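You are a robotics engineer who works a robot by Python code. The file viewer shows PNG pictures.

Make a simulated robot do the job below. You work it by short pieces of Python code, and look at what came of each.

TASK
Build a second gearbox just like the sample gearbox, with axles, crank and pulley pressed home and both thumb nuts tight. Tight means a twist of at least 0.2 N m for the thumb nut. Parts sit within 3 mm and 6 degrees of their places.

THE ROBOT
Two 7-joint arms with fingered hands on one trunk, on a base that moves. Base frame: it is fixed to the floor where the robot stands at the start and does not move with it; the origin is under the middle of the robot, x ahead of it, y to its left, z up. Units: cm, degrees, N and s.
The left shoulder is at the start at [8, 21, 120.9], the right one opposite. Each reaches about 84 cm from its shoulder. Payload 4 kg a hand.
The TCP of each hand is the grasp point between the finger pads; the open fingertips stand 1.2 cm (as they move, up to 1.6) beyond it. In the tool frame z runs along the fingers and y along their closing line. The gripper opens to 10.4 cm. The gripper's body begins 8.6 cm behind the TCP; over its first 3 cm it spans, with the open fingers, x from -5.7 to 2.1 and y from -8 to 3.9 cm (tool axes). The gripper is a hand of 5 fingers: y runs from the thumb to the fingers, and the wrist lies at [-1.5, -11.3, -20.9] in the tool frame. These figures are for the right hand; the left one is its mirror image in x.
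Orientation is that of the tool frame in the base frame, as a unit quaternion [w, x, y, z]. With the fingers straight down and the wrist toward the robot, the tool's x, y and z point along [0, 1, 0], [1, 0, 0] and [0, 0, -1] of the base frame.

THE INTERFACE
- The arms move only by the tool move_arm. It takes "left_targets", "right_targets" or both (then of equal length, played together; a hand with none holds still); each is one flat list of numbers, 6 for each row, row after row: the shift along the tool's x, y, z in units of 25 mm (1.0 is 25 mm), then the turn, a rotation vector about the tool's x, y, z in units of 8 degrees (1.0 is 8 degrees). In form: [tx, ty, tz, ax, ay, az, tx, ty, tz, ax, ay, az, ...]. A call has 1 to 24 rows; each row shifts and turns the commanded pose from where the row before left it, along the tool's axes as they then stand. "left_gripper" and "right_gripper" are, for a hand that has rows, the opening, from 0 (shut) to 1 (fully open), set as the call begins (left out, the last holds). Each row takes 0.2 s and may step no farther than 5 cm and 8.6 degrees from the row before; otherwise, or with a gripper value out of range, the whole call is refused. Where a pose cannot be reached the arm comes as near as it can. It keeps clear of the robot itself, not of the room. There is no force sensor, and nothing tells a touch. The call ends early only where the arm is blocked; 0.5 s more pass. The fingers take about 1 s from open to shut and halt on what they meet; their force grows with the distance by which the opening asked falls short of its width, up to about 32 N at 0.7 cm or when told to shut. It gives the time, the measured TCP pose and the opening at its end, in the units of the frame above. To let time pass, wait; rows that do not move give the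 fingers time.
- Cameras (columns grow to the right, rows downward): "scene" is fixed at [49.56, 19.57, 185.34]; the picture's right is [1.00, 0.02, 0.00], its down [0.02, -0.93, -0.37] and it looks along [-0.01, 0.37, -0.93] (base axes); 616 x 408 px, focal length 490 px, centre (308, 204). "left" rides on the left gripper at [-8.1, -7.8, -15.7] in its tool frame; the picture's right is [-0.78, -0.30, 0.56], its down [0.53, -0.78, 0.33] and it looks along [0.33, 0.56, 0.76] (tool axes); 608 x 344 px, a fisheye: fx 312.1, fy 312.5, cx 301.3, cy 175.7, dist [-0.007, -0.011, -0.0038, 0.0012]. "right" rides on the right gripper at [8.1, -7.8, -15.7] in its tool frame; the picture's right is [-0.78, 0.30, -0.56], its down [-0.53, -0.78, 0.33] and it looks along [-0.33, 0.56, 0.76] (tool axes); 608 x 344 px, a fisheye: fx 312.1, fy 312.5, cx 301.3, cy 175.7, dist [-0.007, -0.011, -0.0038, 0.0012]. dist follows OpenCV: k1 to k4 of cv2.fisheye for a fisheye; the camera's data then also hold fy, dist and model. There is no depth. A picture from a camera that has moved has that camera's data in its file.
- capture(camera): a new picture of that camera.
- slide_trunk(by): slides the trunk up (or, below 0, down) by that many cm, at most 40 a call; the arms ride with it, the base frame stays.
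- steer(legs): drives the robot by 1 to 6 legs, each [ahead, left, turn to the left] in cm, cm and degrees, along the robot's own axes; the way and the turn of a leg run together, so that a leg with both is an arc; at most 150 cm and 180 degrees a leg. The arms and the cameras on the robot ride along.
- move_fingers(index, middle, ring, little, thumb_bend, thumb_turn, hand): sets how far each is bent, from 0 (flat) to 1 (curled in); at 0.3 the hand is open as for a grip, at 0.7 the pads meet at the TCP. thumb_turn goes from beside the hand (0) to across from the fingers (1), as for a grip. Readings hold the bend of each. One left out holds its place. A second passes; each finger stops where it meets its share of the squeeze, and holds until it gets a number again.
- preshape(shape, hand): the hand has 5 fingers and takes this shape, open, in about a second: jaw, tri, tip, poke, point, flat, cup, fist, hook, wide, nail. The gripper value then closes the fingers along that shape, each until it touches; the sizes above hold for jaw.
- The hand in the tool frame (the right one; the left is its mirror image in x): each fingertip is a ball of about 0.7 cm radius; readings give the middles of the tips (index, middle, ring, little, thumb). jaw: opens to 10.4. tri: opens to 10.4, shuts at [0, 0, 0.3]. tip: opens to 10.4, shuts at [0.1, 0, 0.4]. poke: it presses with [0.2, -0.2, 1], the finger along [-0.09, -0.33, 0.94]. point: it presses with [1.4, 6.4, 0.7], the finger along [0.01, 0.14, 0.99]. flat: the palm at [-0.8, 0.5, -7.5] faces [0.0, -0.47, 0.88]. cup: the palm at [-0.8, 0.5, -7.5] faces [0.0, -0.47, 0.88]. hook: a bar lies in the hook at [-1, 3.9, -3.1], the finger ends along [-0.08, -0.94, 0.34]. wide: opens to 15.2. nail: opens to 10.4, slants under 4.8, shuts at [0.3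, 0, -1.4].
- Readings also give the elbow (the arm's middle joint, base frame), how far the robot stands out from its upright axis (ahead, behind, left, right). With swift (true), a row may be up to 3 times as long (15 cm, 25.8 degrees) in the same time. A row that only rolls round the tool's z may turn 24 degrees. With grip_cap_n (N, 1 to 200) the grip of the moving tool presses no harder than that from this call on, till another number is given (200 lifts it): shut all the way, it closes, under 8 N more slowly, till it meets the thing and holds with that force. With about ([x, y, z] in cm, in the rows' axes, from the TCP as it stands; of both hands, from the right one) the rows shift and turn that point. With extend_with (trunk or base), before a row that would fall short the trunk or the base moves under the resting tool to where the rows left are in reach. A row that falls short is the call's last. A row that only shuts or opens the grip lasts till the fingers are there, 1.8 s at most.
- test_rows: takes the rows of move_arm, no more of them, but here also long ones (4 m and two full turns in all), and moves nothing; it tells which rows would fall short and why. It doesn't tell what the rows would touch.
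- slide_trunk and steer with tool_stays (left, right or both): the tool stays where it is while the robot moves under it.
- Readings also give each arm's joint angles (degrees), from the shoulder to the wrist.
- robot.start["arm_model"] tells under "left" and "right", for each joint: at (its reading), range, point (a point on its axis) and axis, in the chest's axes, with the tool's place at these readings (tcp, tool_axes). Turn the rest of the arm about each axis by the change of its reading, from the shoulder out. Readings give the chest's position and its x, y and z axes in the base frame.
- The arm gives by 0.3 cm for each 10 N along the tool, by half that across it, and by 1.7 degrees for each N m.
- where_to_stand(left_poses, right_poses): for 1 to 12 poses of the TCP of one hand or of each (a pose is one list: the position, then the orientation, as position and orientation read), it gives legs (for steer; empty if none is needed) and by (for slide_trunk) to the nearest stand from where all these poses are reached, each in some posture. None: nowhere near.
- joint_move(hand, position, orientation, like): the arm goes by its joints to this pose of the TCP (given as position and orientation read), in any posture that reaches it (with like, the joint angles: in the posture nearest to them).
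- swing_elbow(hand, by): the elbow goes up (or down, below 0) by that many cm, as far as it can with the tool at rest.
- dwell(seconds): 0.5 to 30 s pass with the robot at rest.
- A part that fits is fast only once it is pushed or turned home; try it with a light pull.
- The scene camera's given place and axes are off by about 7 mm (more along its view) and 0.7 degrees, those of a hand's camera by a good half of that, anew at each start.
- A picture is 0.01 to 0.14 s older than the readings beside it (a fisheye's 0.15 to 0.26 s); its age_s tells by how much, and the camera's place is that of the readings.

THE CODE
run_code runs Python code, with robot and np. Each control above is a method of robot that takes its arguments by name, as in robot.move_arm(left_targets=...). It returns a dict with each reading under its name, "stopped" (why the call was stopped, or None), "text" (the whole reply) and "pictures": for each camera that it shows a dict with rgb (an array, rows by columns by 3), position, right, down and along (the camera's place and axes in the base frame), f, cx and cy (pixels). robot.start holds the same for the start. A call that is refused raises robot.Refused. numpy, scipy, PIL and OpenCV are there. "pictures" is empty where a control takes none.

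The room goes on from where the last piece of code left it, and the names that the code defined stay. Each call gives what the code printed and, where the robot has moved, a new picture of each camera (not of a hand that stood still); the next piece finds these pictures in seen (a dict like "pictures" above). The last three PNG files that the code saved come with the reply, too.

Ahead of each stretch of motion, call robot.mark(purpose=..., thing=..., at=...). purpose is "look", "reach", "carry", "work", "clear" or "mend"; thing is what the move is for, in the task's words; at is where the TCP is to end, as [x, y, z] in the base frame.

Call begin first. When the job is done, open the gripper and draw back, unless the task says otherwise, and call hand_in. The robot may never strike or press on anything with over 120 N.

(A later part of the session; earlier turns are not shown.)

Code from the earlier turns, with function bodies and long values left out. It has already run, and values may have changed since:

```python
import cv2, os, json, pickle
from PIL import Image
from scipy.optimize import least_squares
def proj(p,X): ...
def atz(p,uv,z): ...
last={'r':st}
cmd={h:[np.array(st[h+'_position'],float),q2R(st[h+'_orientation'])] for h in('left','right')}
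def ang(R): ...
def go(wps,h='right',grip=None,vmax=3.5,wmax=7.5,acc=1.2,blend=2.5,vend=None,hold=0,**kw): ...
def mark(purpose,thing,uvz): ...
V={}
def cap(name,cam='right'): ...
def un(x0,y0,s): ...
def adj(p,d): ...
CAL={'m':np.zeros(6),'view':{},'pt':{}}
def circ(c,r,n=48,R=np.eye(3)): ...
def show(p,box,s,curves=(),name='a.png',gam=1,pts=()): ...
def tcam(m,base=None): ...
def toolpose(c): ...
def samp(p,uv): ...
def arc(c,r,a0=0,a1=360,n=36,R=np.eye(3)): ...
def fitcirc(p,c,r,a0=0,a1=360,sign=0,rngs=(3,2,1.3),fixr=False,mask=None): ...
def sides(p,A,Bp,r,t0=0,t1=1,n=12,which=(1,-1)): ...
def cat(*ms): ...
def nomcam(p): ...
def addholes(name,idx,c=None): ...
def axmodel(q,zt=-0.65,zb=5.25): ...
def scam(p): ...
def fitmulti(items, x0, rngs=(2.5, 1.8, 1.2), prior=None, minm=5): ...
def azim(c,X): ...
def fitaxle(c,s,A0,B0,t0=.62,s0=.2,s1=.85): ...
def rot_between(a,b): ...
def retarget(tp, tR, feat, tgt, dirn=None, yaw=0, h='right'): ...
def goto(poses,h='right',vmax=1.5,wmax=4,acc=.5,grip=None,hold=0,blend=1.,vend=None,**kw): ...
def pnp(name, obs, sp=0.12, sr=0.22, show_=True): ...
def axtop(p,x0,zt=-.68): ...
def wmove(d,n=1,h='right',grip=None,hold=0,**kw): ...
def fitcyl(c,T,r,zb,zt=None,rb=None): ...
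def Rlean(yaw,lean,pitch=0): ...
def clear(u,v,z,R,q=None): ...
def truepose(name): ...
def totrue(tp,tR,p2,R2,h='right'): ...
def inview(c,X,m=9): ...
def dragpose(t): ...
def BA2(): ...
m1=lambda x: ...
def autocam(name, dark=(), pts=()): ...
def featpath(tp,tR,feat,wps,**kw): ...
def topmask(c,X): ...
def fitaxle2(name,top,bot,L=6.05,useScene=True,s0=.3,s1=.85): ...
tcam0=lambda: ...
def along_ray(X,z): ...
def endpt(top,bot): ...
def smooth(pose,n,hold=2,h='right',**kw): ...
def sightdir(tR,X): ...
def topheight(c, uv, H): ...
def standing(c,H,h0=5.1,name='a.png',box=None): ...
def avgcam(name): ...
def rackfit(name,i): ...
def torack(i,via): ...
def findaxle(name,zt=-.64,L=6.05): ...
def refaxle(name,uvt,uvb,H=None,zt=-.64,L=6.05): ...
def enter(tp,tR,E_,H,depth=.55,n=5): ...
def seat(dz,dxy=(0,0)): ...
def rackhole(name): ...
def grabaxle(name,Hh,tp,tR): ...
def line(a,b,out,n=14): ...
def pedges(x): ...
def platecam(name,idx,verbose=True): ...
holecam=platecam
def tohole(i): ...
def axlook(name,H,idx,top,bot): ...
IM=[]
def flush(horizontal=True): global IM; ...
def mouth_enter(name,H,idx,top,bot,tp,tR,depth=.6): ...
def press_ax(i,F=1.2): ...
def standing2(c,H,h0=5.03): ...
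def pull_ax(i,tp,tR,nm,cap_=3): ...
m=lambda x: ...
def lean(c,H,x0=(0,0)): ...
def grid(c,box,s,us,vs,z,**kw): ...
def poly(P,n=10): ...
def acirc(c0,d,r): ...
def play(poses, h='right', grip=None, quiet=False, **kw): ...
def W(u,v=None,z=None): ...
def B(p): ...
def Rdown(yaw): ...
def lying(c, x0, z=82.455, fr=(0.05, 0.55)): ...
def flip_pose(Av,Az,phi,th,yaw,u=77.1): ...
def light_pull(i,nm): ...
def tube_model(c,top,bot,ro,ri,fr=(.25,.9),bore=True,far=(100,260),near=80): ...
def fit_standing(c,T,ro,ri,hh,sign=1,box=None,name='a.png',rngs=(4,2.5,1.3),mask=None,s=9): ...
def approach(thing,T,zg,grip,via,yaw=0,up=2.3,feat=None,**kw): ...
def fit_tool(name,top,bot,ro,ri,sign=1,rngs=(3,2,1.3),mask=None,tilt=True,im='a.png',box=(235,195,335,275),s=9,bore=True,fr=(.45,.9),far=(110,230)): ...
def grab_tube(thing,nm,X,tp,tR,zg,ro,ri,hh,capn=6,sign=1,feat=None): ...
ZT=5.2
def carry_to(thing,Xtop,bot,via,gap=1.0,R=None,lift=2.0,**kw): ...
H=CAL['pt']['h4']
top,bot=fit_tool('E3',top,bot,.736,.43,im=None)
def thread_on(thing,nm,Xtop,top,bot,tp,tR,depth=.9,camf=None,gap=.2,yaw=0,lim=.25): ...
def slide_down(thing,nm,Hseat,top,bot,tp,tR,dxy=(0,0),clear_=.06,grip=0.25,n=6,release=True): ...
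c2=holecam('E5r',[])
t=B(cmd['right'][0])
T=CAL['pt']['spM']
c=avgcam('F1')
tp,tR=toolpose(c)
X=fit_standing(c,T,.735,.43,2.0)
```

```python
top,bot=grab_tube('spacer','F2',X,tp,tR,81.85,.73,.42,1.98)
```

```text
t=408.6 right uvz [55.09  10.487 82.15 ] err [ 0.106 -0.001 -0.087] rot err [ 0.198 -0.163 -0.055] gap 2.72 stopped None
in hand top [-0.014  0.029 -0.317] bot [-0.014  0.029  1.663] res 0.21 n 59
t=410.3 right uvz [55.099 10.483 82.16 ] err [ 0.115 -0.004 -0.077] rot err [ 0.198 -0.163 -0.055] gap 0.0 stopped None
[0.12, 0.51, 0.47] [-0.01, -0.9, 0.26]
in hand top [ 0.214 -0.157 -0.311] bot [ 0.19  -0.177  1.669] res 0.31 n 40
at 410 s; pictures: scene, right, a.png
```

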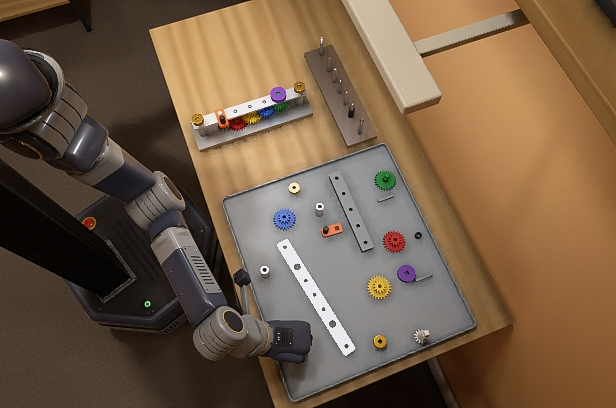

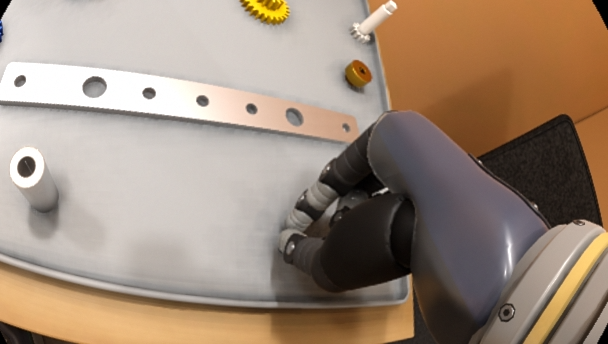

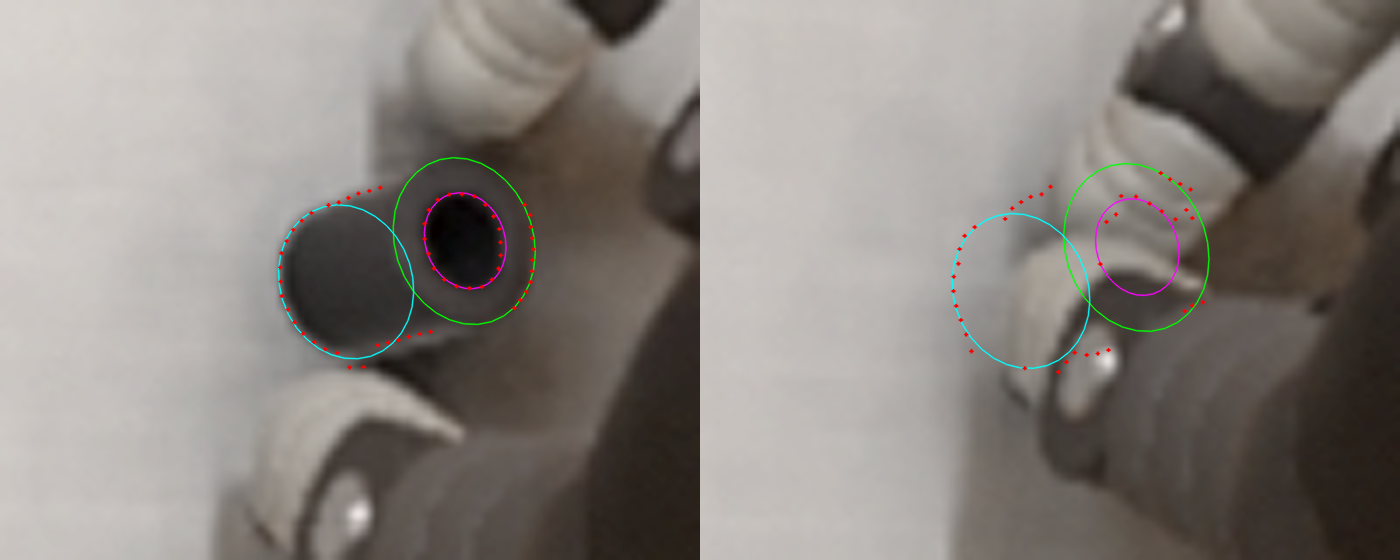

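```python
t=B(cmd['right'][0]); Rm_=cmd['right'][1]; e=t+B(Rm_@[-2.5,0,0])+[0,0,4.5]; mark('mend','spacer',e)
r=go([(t[0],t[1],t[2]+2.5),tuple(e)],grip=0.25,vmax=1.2,acc=.5,blend=1,hold=1)
cap('F3'); c=avgcam('F3'); s=robot.capture(camera='scene')['pictures']['scene']
Image.fromarray(np.hstack([show(c,(190,170,370,330),4,name=None,gam=.75),show(s,(250,300,340,407),640/107,name=None,gam=.75)[:640]])).save('a.png')
```

```text
t=412.1 right uvz [54.086  8.056 86.75 ] err [-0.043 -0.082  0.013] rot err [ 0.198 -0.163  0.107] gap 2.6 stopped None
at 412 s; pictures: scene, right, a.png
```

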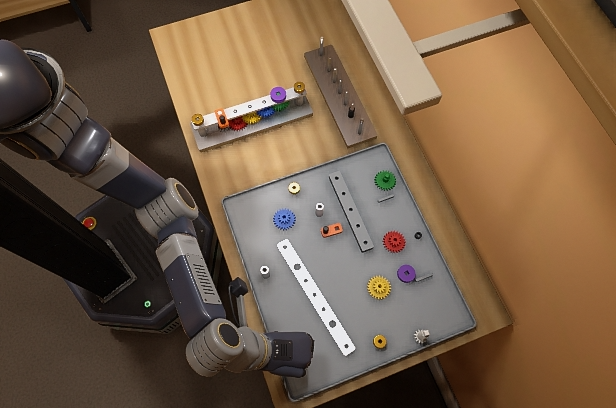

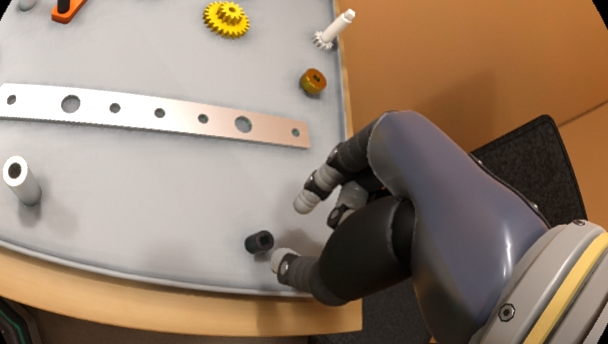

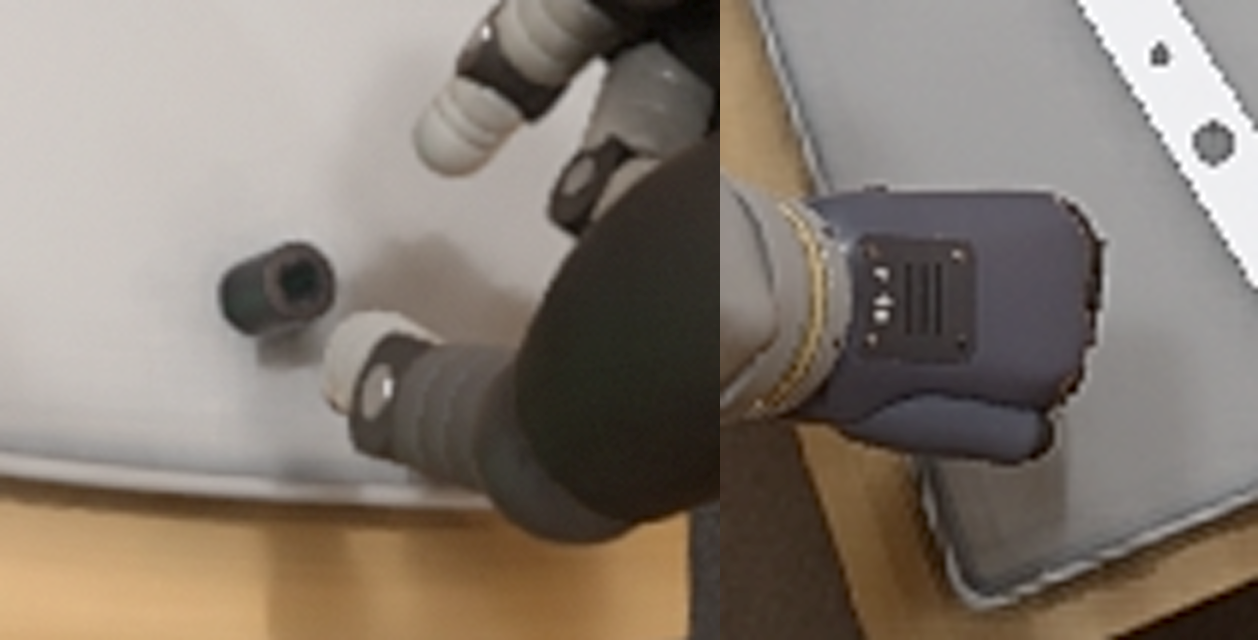

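```python
for k in ('w1','w3','w4b','g1','g1c','g1o','g1t','g1p'):
    if 'tips' in V[k]: print(k,V[k]['tips'])
g=un(190,170,4); T2=atz(c,g(298,279),82.56); print(B(T2))
X=fit_standing(c,T2,.73,.42,1.98); tp,tR=toolpose(c)
```

```text
w1 [[0.91, 2.0, 0.36], [-0.78, 2.07, 0.35], [-2.47, -0.63, -5.59], [-3.61, -0.83, -6.14], [0.03, -2.06, 0.22]]
w3 [[0.91, 2.0, 0.36], [-0.78, 2.07, 0.35], [-2.47, -0.63, -5.59], [-3.61, -0.83, -6.14], [0.03, -2.06, 0.22]]
w4b [[0.91, 2.0, 0.36], [-0.78, 2.07, 0.35], [-2.47, -0.63, -5.59], [-3.61, -0.83, -6.14], [0.03, -2.06, 0.22]]
g1 [[0.95, 1.83, 0.43], [-0.86, 1.84, 0.42], [-2.5, -0.67, -5.52], [-3.74, -0.8, -6.09], [0.1, -1.83, 0.31]]
g1c [[0.74, -0.42, 0.22], [-0.98, -0.11, 0.19], [-2.43, -0.74, -6.19], [-3.65, -0.82, -6.79], [-0.11, -0.29, 0.14]]
g1o [[0.92, 2.02, 0.36], [-0.77, 2.06, 0.37], [-2.46, -0.72, -5.48], [-3.59, -0.78, -6.18], [0.0, -2.1, 0.28]]
g1t [[-0.02, 1.57, 0.39], [-0.86, -0.4, -4.7], [-2.46, -0.72, -5.48], [-3.59, -0.78, -6.18], [-0.02, -1.73, 0.39]]
g1p [[0.21, 0.57, 0.38], [-0.91, -0.4, -5.23], [-2.45, -0.68, -5.99], [-3.55, -0.81, -6.61], [-0.15, -1.16, 0.22]]
[54.216  8.212 82.56 ]
found [54.176  8.181 82.56 ] off map [-0.04  -0.032] ro ri h [0.729 0.41  1.989] res 0.13 n 64
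at 412 s; pictures: a.png
```

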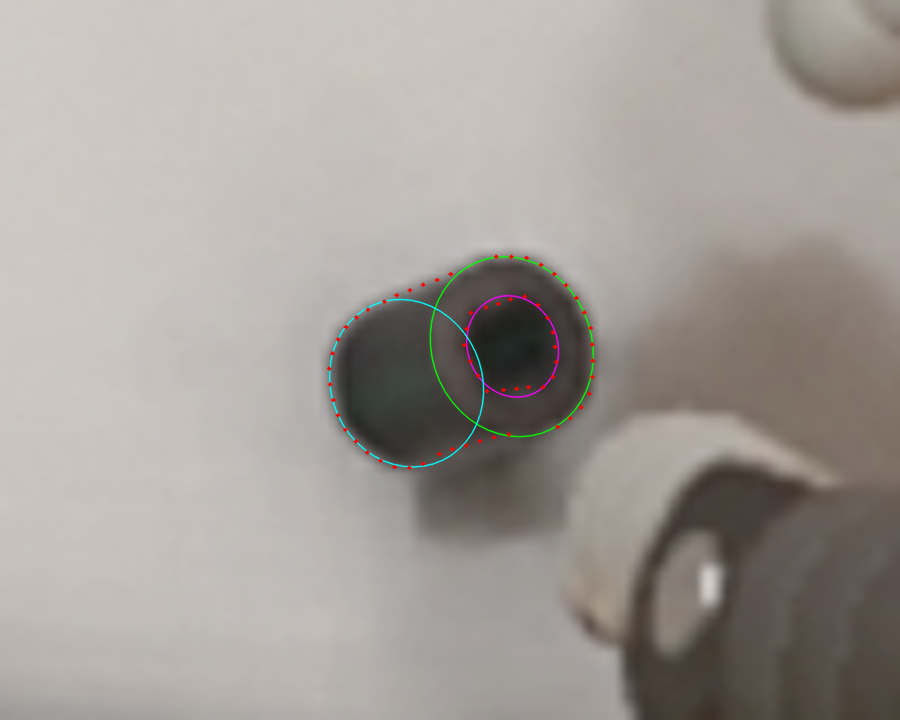

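```python
mark('mend','spacer',B(X)+[0,0,1.9]); r=robot.preshape(shape='tri',hand='right'); last['r']=r
G3=np.array([0.05,0.15,0.35])
pz=retarget(tp,tR,G3,np.r_[X[:2],84.0]); r=goto([pz],vmax=.6,grip=0.25,hold=1); print(r['right_fingertips'])
cap('F4'); c=avgcam('F4'); tp,tR=toolpose(c); X=fit_standing(c,X,.73,.42,1.98,name=None)
top,bot=grab_tube('spacer','F5',X,tp,tR,81.85,.73,.42,1.98,capn=4,feat=G3); print(last['r']['right_fingertips'])
```

```text
t=415.3 right uvz [54.127  8.104 84.28 ] err [ 0.093 -0.159 -0.066] rot err [ 0.198 -0.163  0.107] gap 2.53 stopped None
[[0.89, 1.91, 0.35], [-0.94, 1.97, 0.4], [-2.48, -0.64, -5.62], [-3.6, -0.82, -6.17], [-0.04, -2.1, 0.33]]
found [54.187  8.388 82.56 ] off map [0.011 0.208] ro ri h [0.73  0.41  1.961] res 0.16 n 64
t=416.5 right uvz [54.03   8.531 82.16 ] err [ 0.047  0.03  -0.146] rot err [ 0.198 -0.163 -0.055] gap 2.53 stopped None
in hand top [ 0.136  0.165 -0.355] bot [0.136 0.165 1.625] res 0.46 n 61
t=418.0 right uvz [53.997  8.502 82.19 ] err [ 0.013  0.    -0.116] rot err [ 0.198 -0.163 -0.055] gap 0.43 stopped None
[0.92, 0.86, 0.43] [0.02, -1.41, 0.43]
in hand top [-0.005 -0.027 -0.336] bot [-0.006 -0.129  1.642] res 0.31 n 56
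[[0.92, 0.86, 0.43], [-0.79, 0.87, 0.48], [-2.52, -0.7, -5.82], [-3.59, -0.75, -6.52], [0.02, -1.41, 0.43]]
at 418 s; pictures: scene, right, a.png
```

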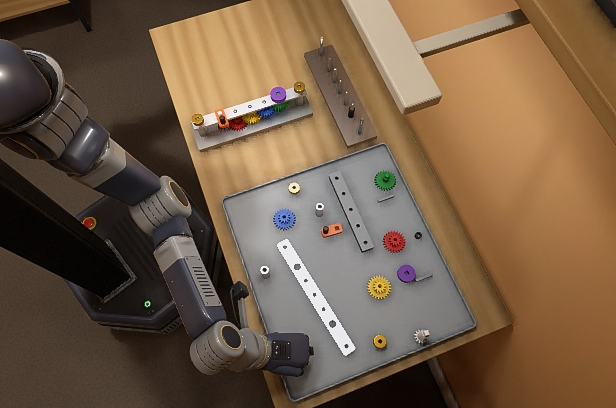

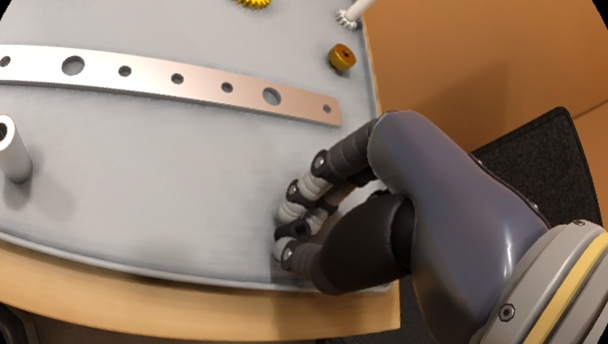

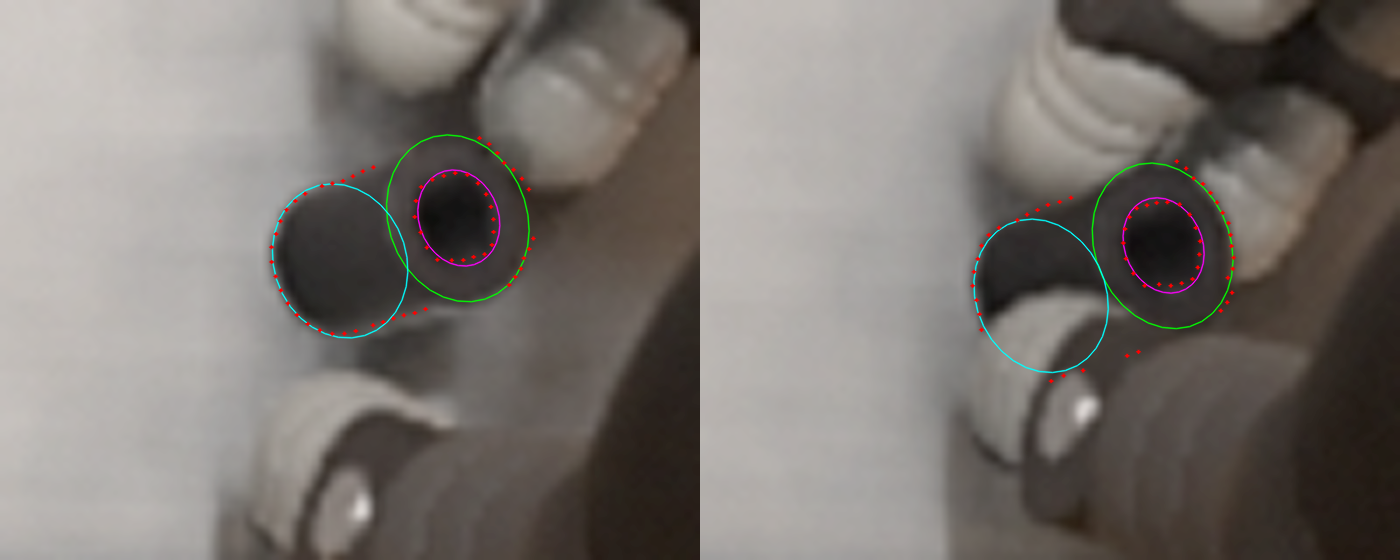

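```python
H=CAL['pt']['h3']
carry_to('spacer',H+[0,0,ZT],bot,[(58,14,89,-18),(82,52,92,0)],vmax=4.2)
cap('F6'); c=holecam('F6',[]); tp,tR=toolpose(c); top,bot=fit_tool('F6',top,bot,.725,.405,im=None)
d=B(tR@(bot-top)); print('tilt',np.degrees(d[:2]/-d[2]),'bot-axle top',B(tp+tR@bot-H-[0,0,ZT]))
IM.append(show(c,(205,195,305,275),6,[circ(CAL['pt']['h%d'%i]+[0,0,5.08],.39) for i in (2,3)],name=None,gam=.75)); 
def flush(name='a.png'):
    hh=max(i.shape[0] for i in IM); Image.fromarray(np.hstack([np.pad(i,((0,hh-i.shape[0]),(0,0),(0,0))) for i in IM])).save(name); IM.clear()
flush()
```

```text
t=423.7 right uvz [86.997 59.082 89.82 ] err [ 0.164 -0.124  0.182] rot err [ 0.256 -0.38  -0.397] gap 0.5 stopped None
[0.92, 0.86, 0.43] [-0.01, -1.26, 0.37]
platecam F6 [-0.009  0.016  0.023 -0.031  0.    -0.004] med 0.09
in hand top [-0.062 -0.051 -0.336] bot [ 0.017 -0.176  1.639] res 0.31 n 54
tilt [-3.382  2.469] bot-axle top [-0.105  0.065  1.157]
at 424 s; pictures: scene, right, a.png
```

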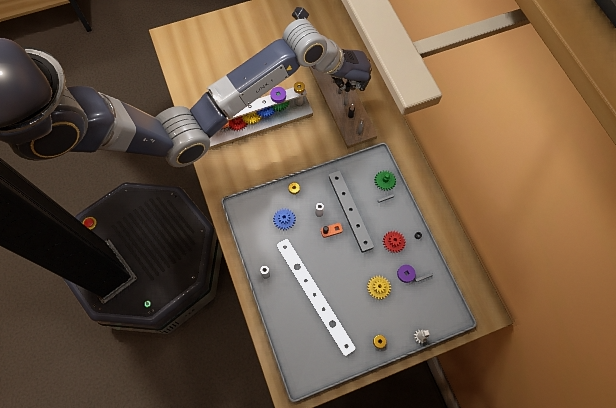

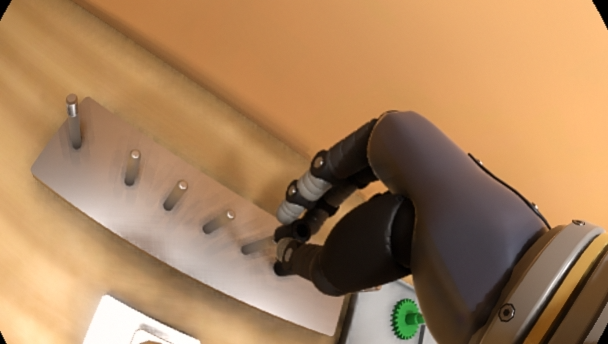

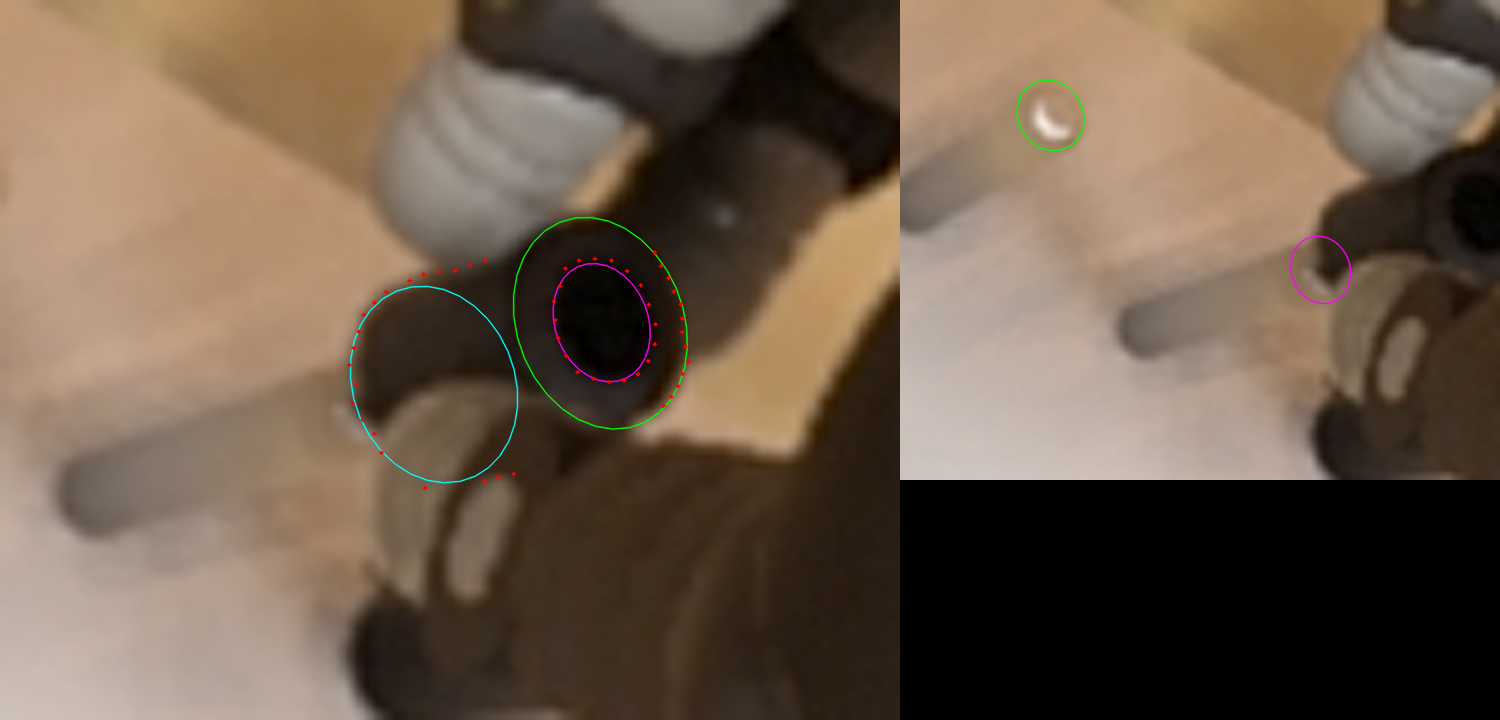

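```python
mthumb=lambda uv:~((uv[:,1]>240)&(uv[:,0]>275.5)&(uv[:,0]<304))
top,bot=fit_tool('F6',top,top+[0,0,1.98],.735,.43,im=None,mask=mthumb,s=7); top,bot=fit_tool('F6',top,bot,.735,.43,im=None,mask=mthumb,s=7); IM.pop(0)
d=B(tR@(bot-top)); print('tilt',np.degrees(d[:2]/-d[2]),'bot-axle top',B(tp+tR@bot-H-[0,0,ZT])); flush()
```

```text
in hand top [-0.063 -0.033 -0.336] bot [ 0.02  -0.175  1.637] res 0.24 n 48
in hand top [-0.064 -0.032 -0.336] bot [ 0.022 -0.182  1.637] res 0.22 n 48
tilt [-4.083  2.717] bot-axle top [-0.111  0.071  1.159]
at 424 s; pictures: a.png
```

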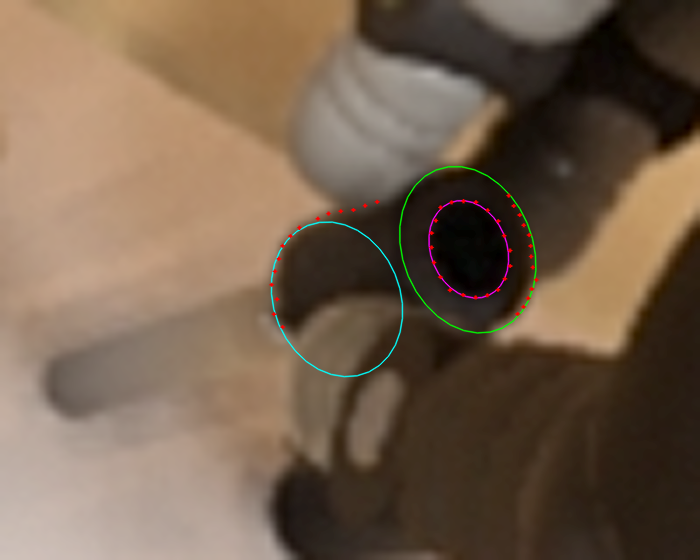

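```python
c,tp,tR,ok=thread_on('spacer','F7',H+[0,0,ZT],top,bot,tp,tR,depth=.8)
a,b=fit_tool('F7b' if ok else 'F7a',top,bot,.735,.43,mask=mthumb,s=7)
```

```text
at tip [-0.185 -0.031  0.286] tilt [-0.238  0.038]
t=426.2 right uvz [86.968 59.116 87.7  ] err [-0.003 -0.12   0.099] rot err [ 0.076 -0.032 -0.228] gap 0.42 stopped None
[0.84, 0.73, 0.43] [0.04, -1.4, 0.3]
in [ 0.1    0.03  -0.768]
in hand top [-0.014 -0.083 -0.336] bot [-0.013 -0.303  1.632] res 0.22 n 48
at 426 s; pictures: scene, right, a.png
```

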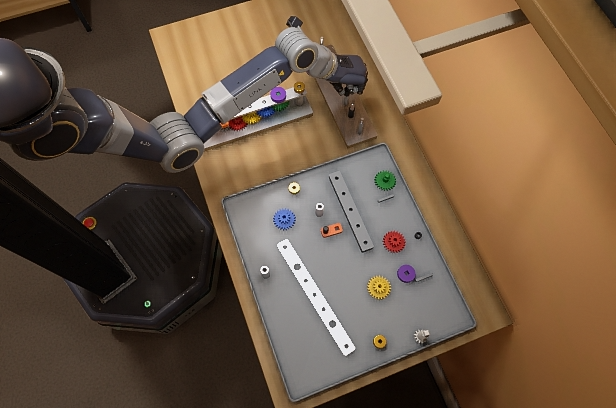

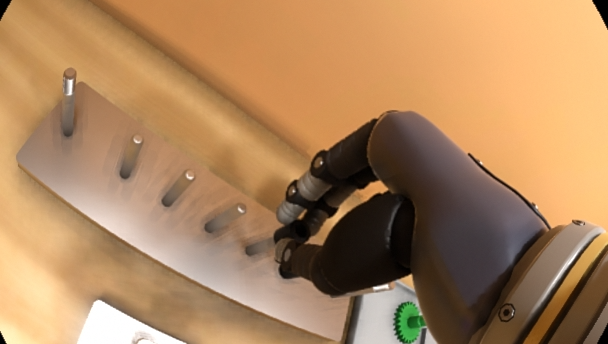

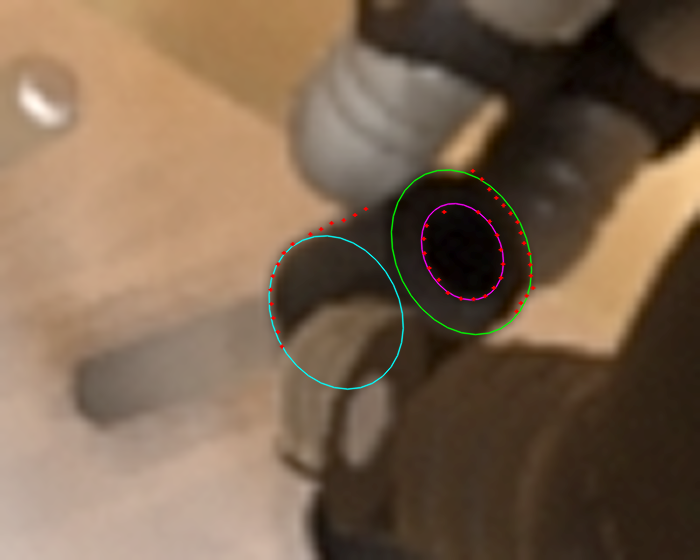

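```python
slide_down('spacer','F8',H,top,bot,tp,tR,(-.12,-.03))
c2=holecam('F8r',[]); show(c2,(235,190,345,275),6,[circ(H,.736),circ(H+[0,0,2],.736),circ(H+[0,0,5.08],.39)],name='b.png',gam=.75)
t=B(cmd['right'][0]); T=CAL['pt']['spS']
approach('spacer',T,81.4,0.25,[(t[0],t[1],90.6),(87,48,92,-3)],yaw=-20,feat=G3,vmax=4.5,acc=1.4,up=2.0)
cap('G1'); c=avgcam('G1'); tp,tR=toolpose(c); X=fit_standing(c,T,.73,.42,1.0)
```

```text
t=428.0 right uvz [86.924 58.928 83.57 ] err [ 0.073 -0.277  0.341] rot err [ 0.14  -0.127 -0.224] gap 0.36 stopped None
[0.96, 0.78, 0.44] [0.04, -1.4, 0.3]
platecam F8r [ 0.061  0.008  0.048 -0.057  0.049  0.096] med 0.08
t=433.2 right uvz [88.657 21.44  83.63 ] err [-0.137 -0.249 -0.12 ] rot err [ 0.314  0.14  -0.055] gap 2.79 stopped None
found [89.191 21.6   81.687] off map [0.069 0.116] ro ri h [0.72  0.363 0.999] res 0.12 n 56
at 433 s; pictures: scene, right, b.png, a.png
```

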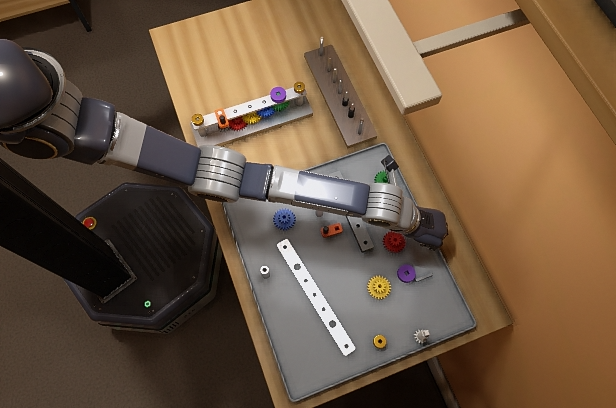

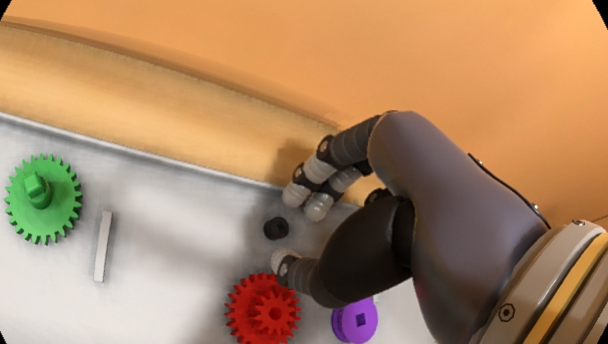

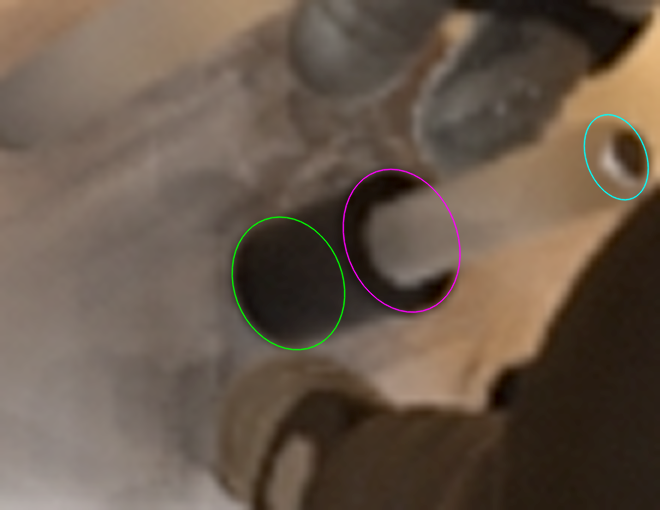

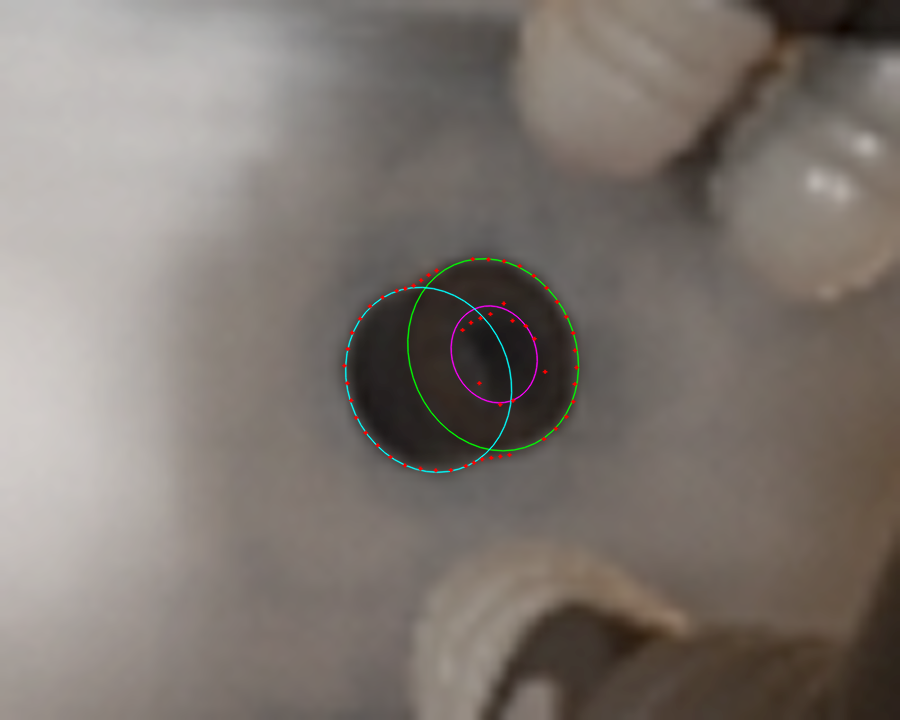

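```python
print('rim',B(atz(c,(285,187),82.0)),B(atz(c,(285,187),81.5)))
pz=retarget(tp,tR,G3,np.r_[X[:2],81.6-.35]); mark('reach','spacer',B(pz[0])); r=smooth(pz,6,hold=1,grip=0.21); print(r['right_fingertips'])
cap('G2'); c2=avgcam('G2'); tp2,tR2=toolpose(c2); print(B(tp),B(tp2),B(pz[0]))
zt=tp2[2]-81.6; top=np.r_[G3[:2],zt]; a,b=fit_tool('G2',top,top+[0,0,1.],.73,.42,tilt=False,bore=False,s=8,fr=(.1,.9))
```

```text
rim [91.949 21.468 82.   ] [92.177 21.181 81.5  ]
t=434.7 right uvz [89.063 21.75  81.75 ] err [-0.153 -0.12   0.045] rot err [ 0.314  0.14  -0.055] gap 2.34 stopped None
[[0.86, 1.68, 0.38], [-0.92, 1.81, 0.29], [-2.5, -0.72, -5.47], [-3.63, -0.78, -6.14], [0.03, -1.92, 0.3]]
[88.618 21.411 83.646] [89.11  21.762 81.748] [89.216 21.87  81.705]
in hand top [-0.013  0.177  0.148] bot [-0.013  0.177  1.148] res 0.26 n 44
at 435 s; pictures: scene, right, a.png
```

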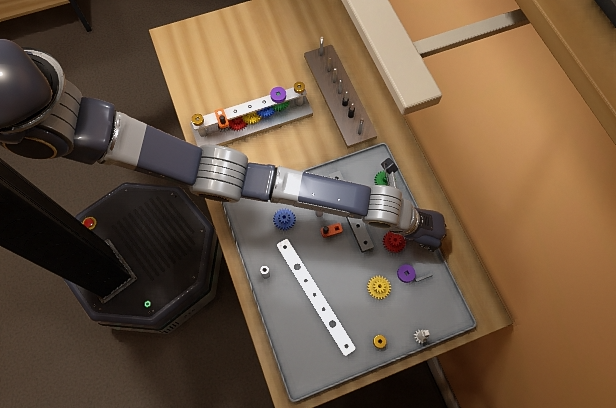

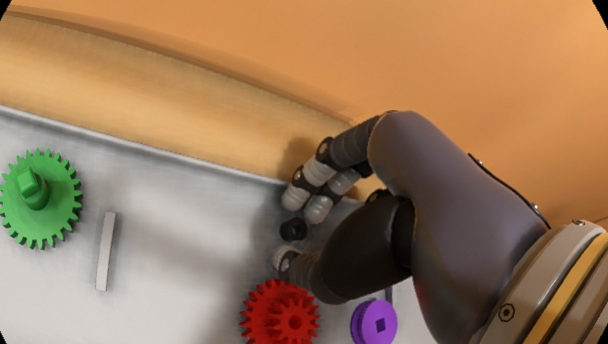

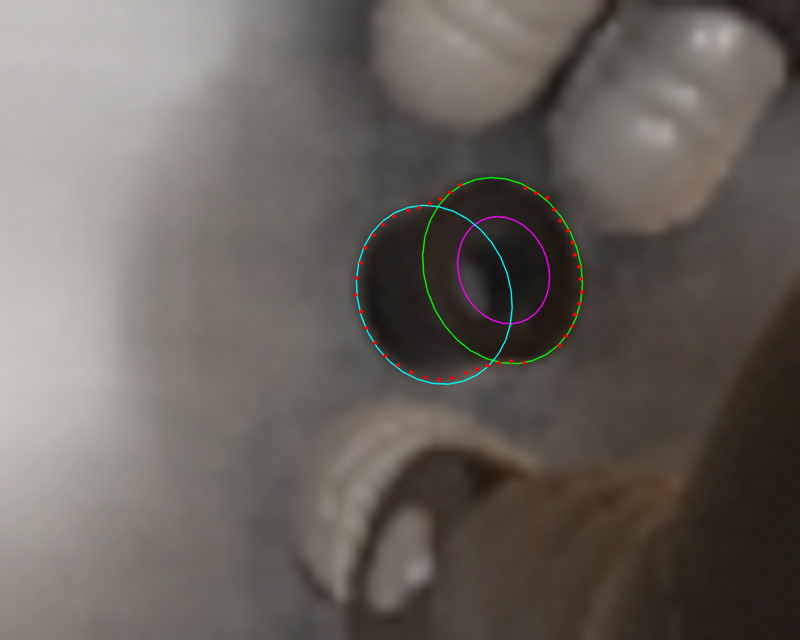

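```python
def imshift(n1,n2,box):
    x0,y0,x1,y1=box; a=cv2.cvtColor(np.ascontiguousarray(V[n1]['rgb']),cv2.COLOR_RGB2GRAY).astype(np.float32); b=cv2.cvtColor(np.ascontiguousarray(V[n2]['rgb']),cv2.COLOR_RGB2GRAY).astype(np.float32)
    M=np.array([[1,0,x0],[0,1,y0]],np.float32); cc,M=cv2.findTransformECC(a[y0:y1,x0:x1],b,M,cv2.MOTION_TRANSLATION,(3,100,1e-5),None,3); return M[:,2]-[x0,y0]
def egomotion(n1,n2,boxes,zs):
    # world translation of the camera between two pictures, from patches at known heights
    c=CAL['C'].get(n1) or avgcam(n1); P=[];D=[]
    for bx,z in zip(boxes,zs):
        uv=np.array([(bx[0]+bx[2])/2,(bx[1]+bx[3])/2]); P.append(atz(c,uv,z)); D.append(uv+imshift(n1,n2,bx))
    P=np.array(P); D=np.array(D)
    s=least_squares(lambda d:np.r_[(proj(adj(c,d),P)-D).ravel()/.1,d[3:]/.1],np.zeros(6)); return s.x,np.abs(s.fun[:-3]).max()*.1
mark('reach','spacer',B(cmd['right'][0])-[0,0,.2]); r=wmove((0,0,-.2),1,hold=1); cap('G3')
bxs=[(278,216,308,242),(0,150,85,250),(90,205,120,295),(238,283,285,340),(352,300,400,343)]
print(egomotion('G2','G3',bxs,[81.2,81.6,81,81.4,81.7]))
print(B(toolpose(avgcam('G3'))[0]))
```

```text
t=435.5 right uvz [89.158 21.744 81.68 ] err [-0.059 -0.126  0.175] rot err [ 0.256 -0.011 -0.055] gap 2.23 stopped None
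(array([-0.101,  0.081,  0.138,  0.089,  0.009,  0.116]), np.float64(0.1484697881570014))
[89.06  21.787 81.649]
at 436 s; pictures: scene
```

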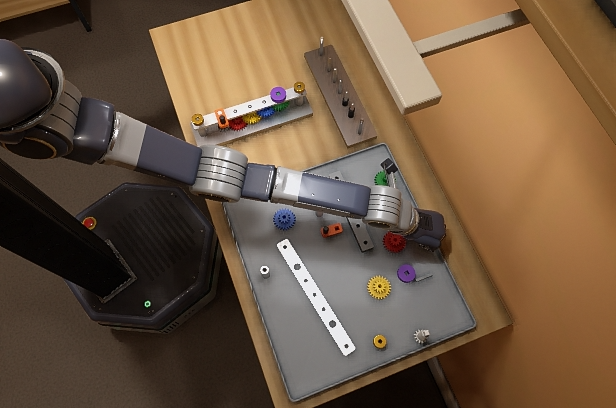

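```python
def tcpmove(n1,n2,bxs,zs):
    d,res=egomotion(n1,n2,bxs,zs); c=CAL['C'][n1]; return B(toolpose(adj(c,d))[0]-toolpose(c)[0]),res
print(tcpmove('G2','G3',bxs,[81.2,81.6,81,81.4,81.7]))
mark('reach','spacer',B(cmd['right'][0])-[0,0,.25]); r=wmove((0,0,-.25),1,hold=1); cap('G4'); avgcam('G3')
print(tcpmove('G3','G4',bxs,[81.2,81.6,81,81.4,81.7]),B(toolpose(avgcam('G4'))[0]),r['right_fingertips'])
```

```text
(array([ 0.008,  0.004, -0.184]), np.float64(0.1484697881570014))
t=436.2 right uvz [89.191 21.774 81.67 ] err [-0.025 -0.096  0.415] rot err [ 0.198 -0.163  0.107] gap 2.18 stopped None
(array([ 0.02 , -0.007, -0.018]), np.float64(0.1879513343635324)) [89.097 21.797 81.613] [[0.82, 1.66, 0.41], [-0.95, 1.63, 0.42], [-2.5, -0.72, -5.47], [-3.63, -0.78, -6.14], [0.03, -1.92, 0.3]]
at 436 s; pictures: scene
```

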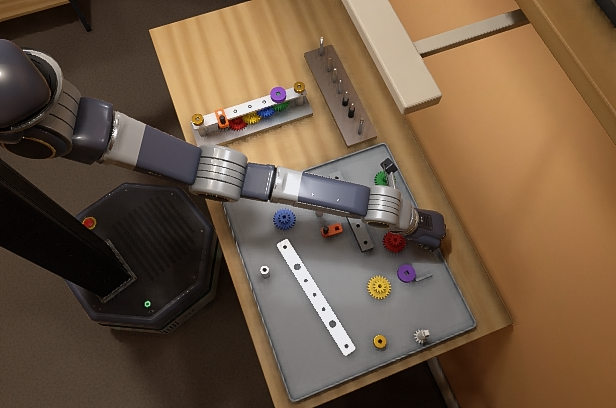

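```python
mark('reach','spacer',B(cmd['right'][0])+[0,0,.38]); r=wmove((0,0,.38),1,hold=1); cap('G5'); print(tcpmove('G4','G5',bxs,[81.2,81.6,81,81.4,81.7]))
r=wmove((0,0,0),1,grip=0,grip_cap_n=3,hold=1); print(r['right_fingertips']); cap('G6')
top=np.array([0,-.05,.2]); top,bot=fit_tool('G6',top,top+[0,0,1.],.73,.42,bore=True,s=8,fr=(.1,.9),mask=mthumb)
```

```text
t=437.1 right uvz [89.067 21.759 81.56 ] err [-0.15  -0.11  -0.075] rot err [ 0.151 -0.058 -0.055] gap 1.98 stopped None
(array([-0.083,  0.037,  0.068]), np.float64(0.08916693101235751))
t=438.0 right uvz [89.171 21.858 81.55 ] err [-0.045 -0.012 -0.085] rot err [ 0.349 -0.221 -0.055] gap 0.47 stopped None
[[0.91, 0.59, 0.42], [-0.93, 1.34, 0.38], [-2.5, -0.72, -5.47], [-3.63, -0.78, -6.14], [0.04, -1.36, 0.31]]
in hand top [-0.166  0.168  0.2  ] bot [-0.098 -0.001  1.183] res 0.13 n 43
at 438 s; pictures: scene, right, a.png
```

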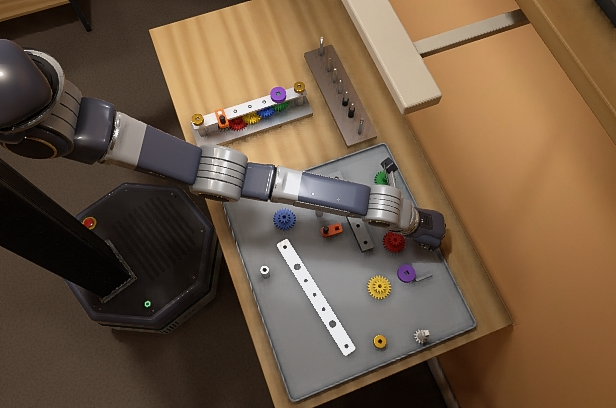

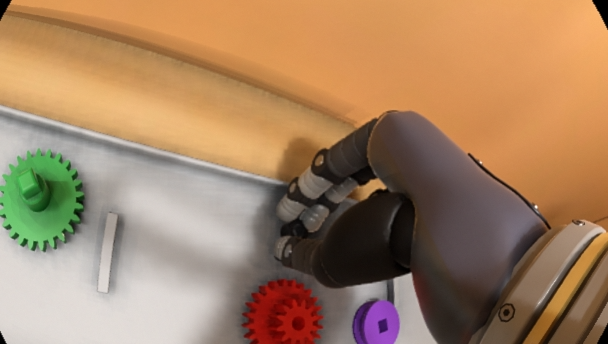

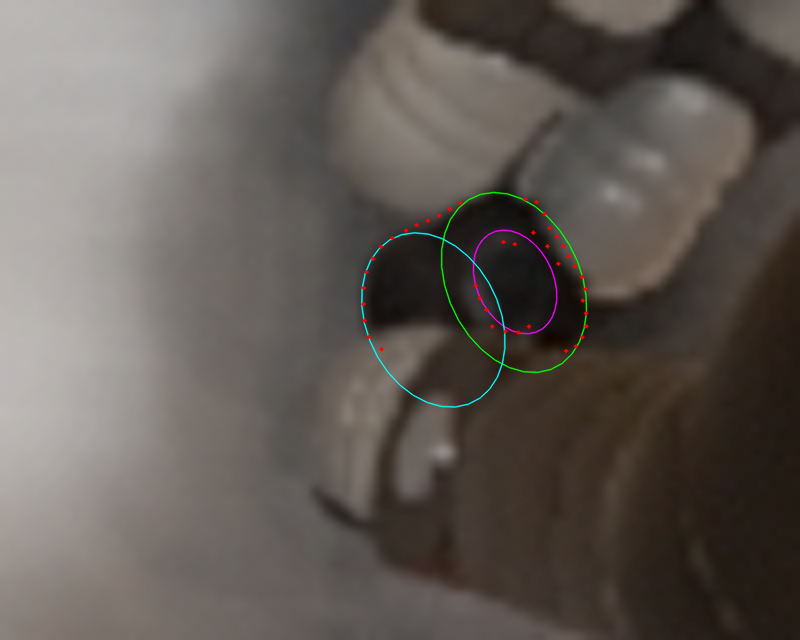

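```python
mark('carry','spacer',B(cmd['right'][0])+[0,0,1.2]); r=wmove((0,0,1.2),3,hold=1); print(r['right_fingertips']); cap('G7')
Image.fromarray(np.hstack([show(tcam(CAL['m'],V[k]),(265,200,325,260),10,name=None,gam=.5) for k in ('G6','G7')])).save('a.png')
```

```text
t=438.9 right uvz [89.069 21.845 82.86 ] err [-0.147 -0.025  0.025] rot err [ 0.198 -0.163 -0.055] gap 0.27 stopped None
[[0.88, 0.78, 0.37], [-0.78, 1.31, 0.52], [-2.59, -0.65, -6.07], [-3.64, -0.74, -6.66], [-0.04, -1.11, 0.39]]
at 439 s; pictures: scene, right, a.png
```

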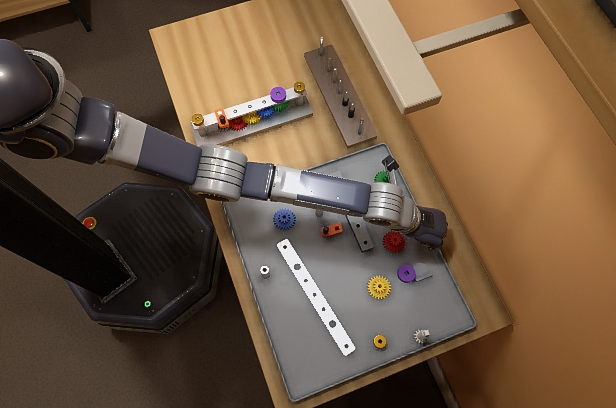

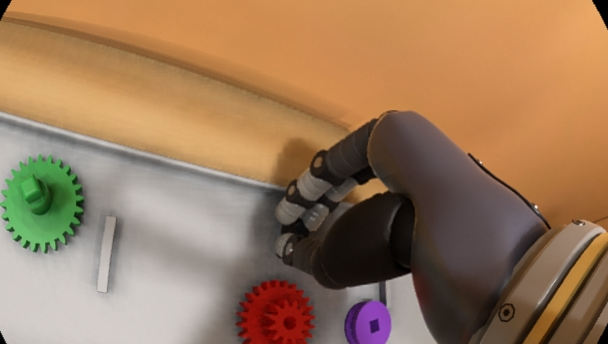

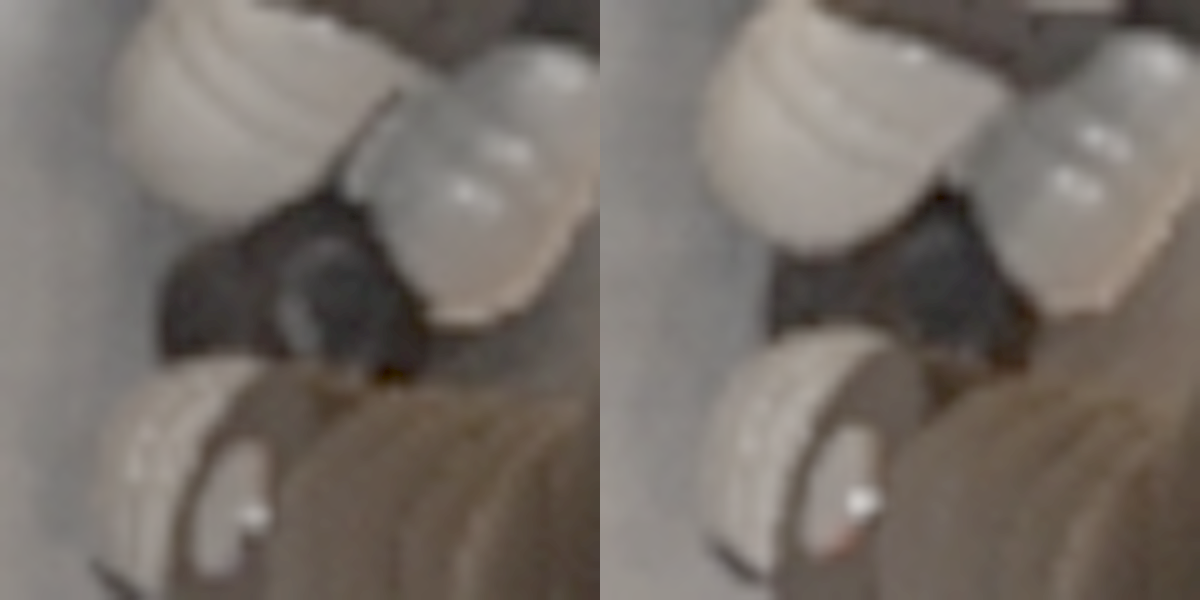

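```python
mark('mend','spacer',B(cmd['right'][0])-[0,0,1.05]); r=smooth((cmd['right'][0]-[0,0,1.05],cmd['right'][1]),3,hold=0); print(r['right_fingertips'])
r=wmove((0,0,0),1,grip=0.21,quiet=True); t=B(cmd['right'][0]); mark('mend','spacer',(t[0],t[1],86)); r=go([(t[0],t[1],86)],vmax=1.5,acc=.6,hold=1)
cap('G8'); c=avgcam('G8'); show(c,(215,195,315,275),8,gam=.7);
```

```text
t=439.8 right uvz [89.217 21.731 81.7  ] err [ 0.001 -0.139 -0.085] rot err [ 0.198 -0.163 -0.055] gap 0.27 stopped None
[[0.88, 0.78, 0.37], [-0.78, 1.31, 0.52], [-2.59, -0.65, -6.07], [-3.64, -0.74, -6.66], [-0.04, -1.11, 0.39]]
t=442.8 right uvz [89.206 21.865 85.92 ] err [-0.01  -0.005 -0.08 ] rot err [ 0.198 -0.163 -0.055] gap 2.15 stopped None
at 443 s; pictures: scene, right, a.png
```

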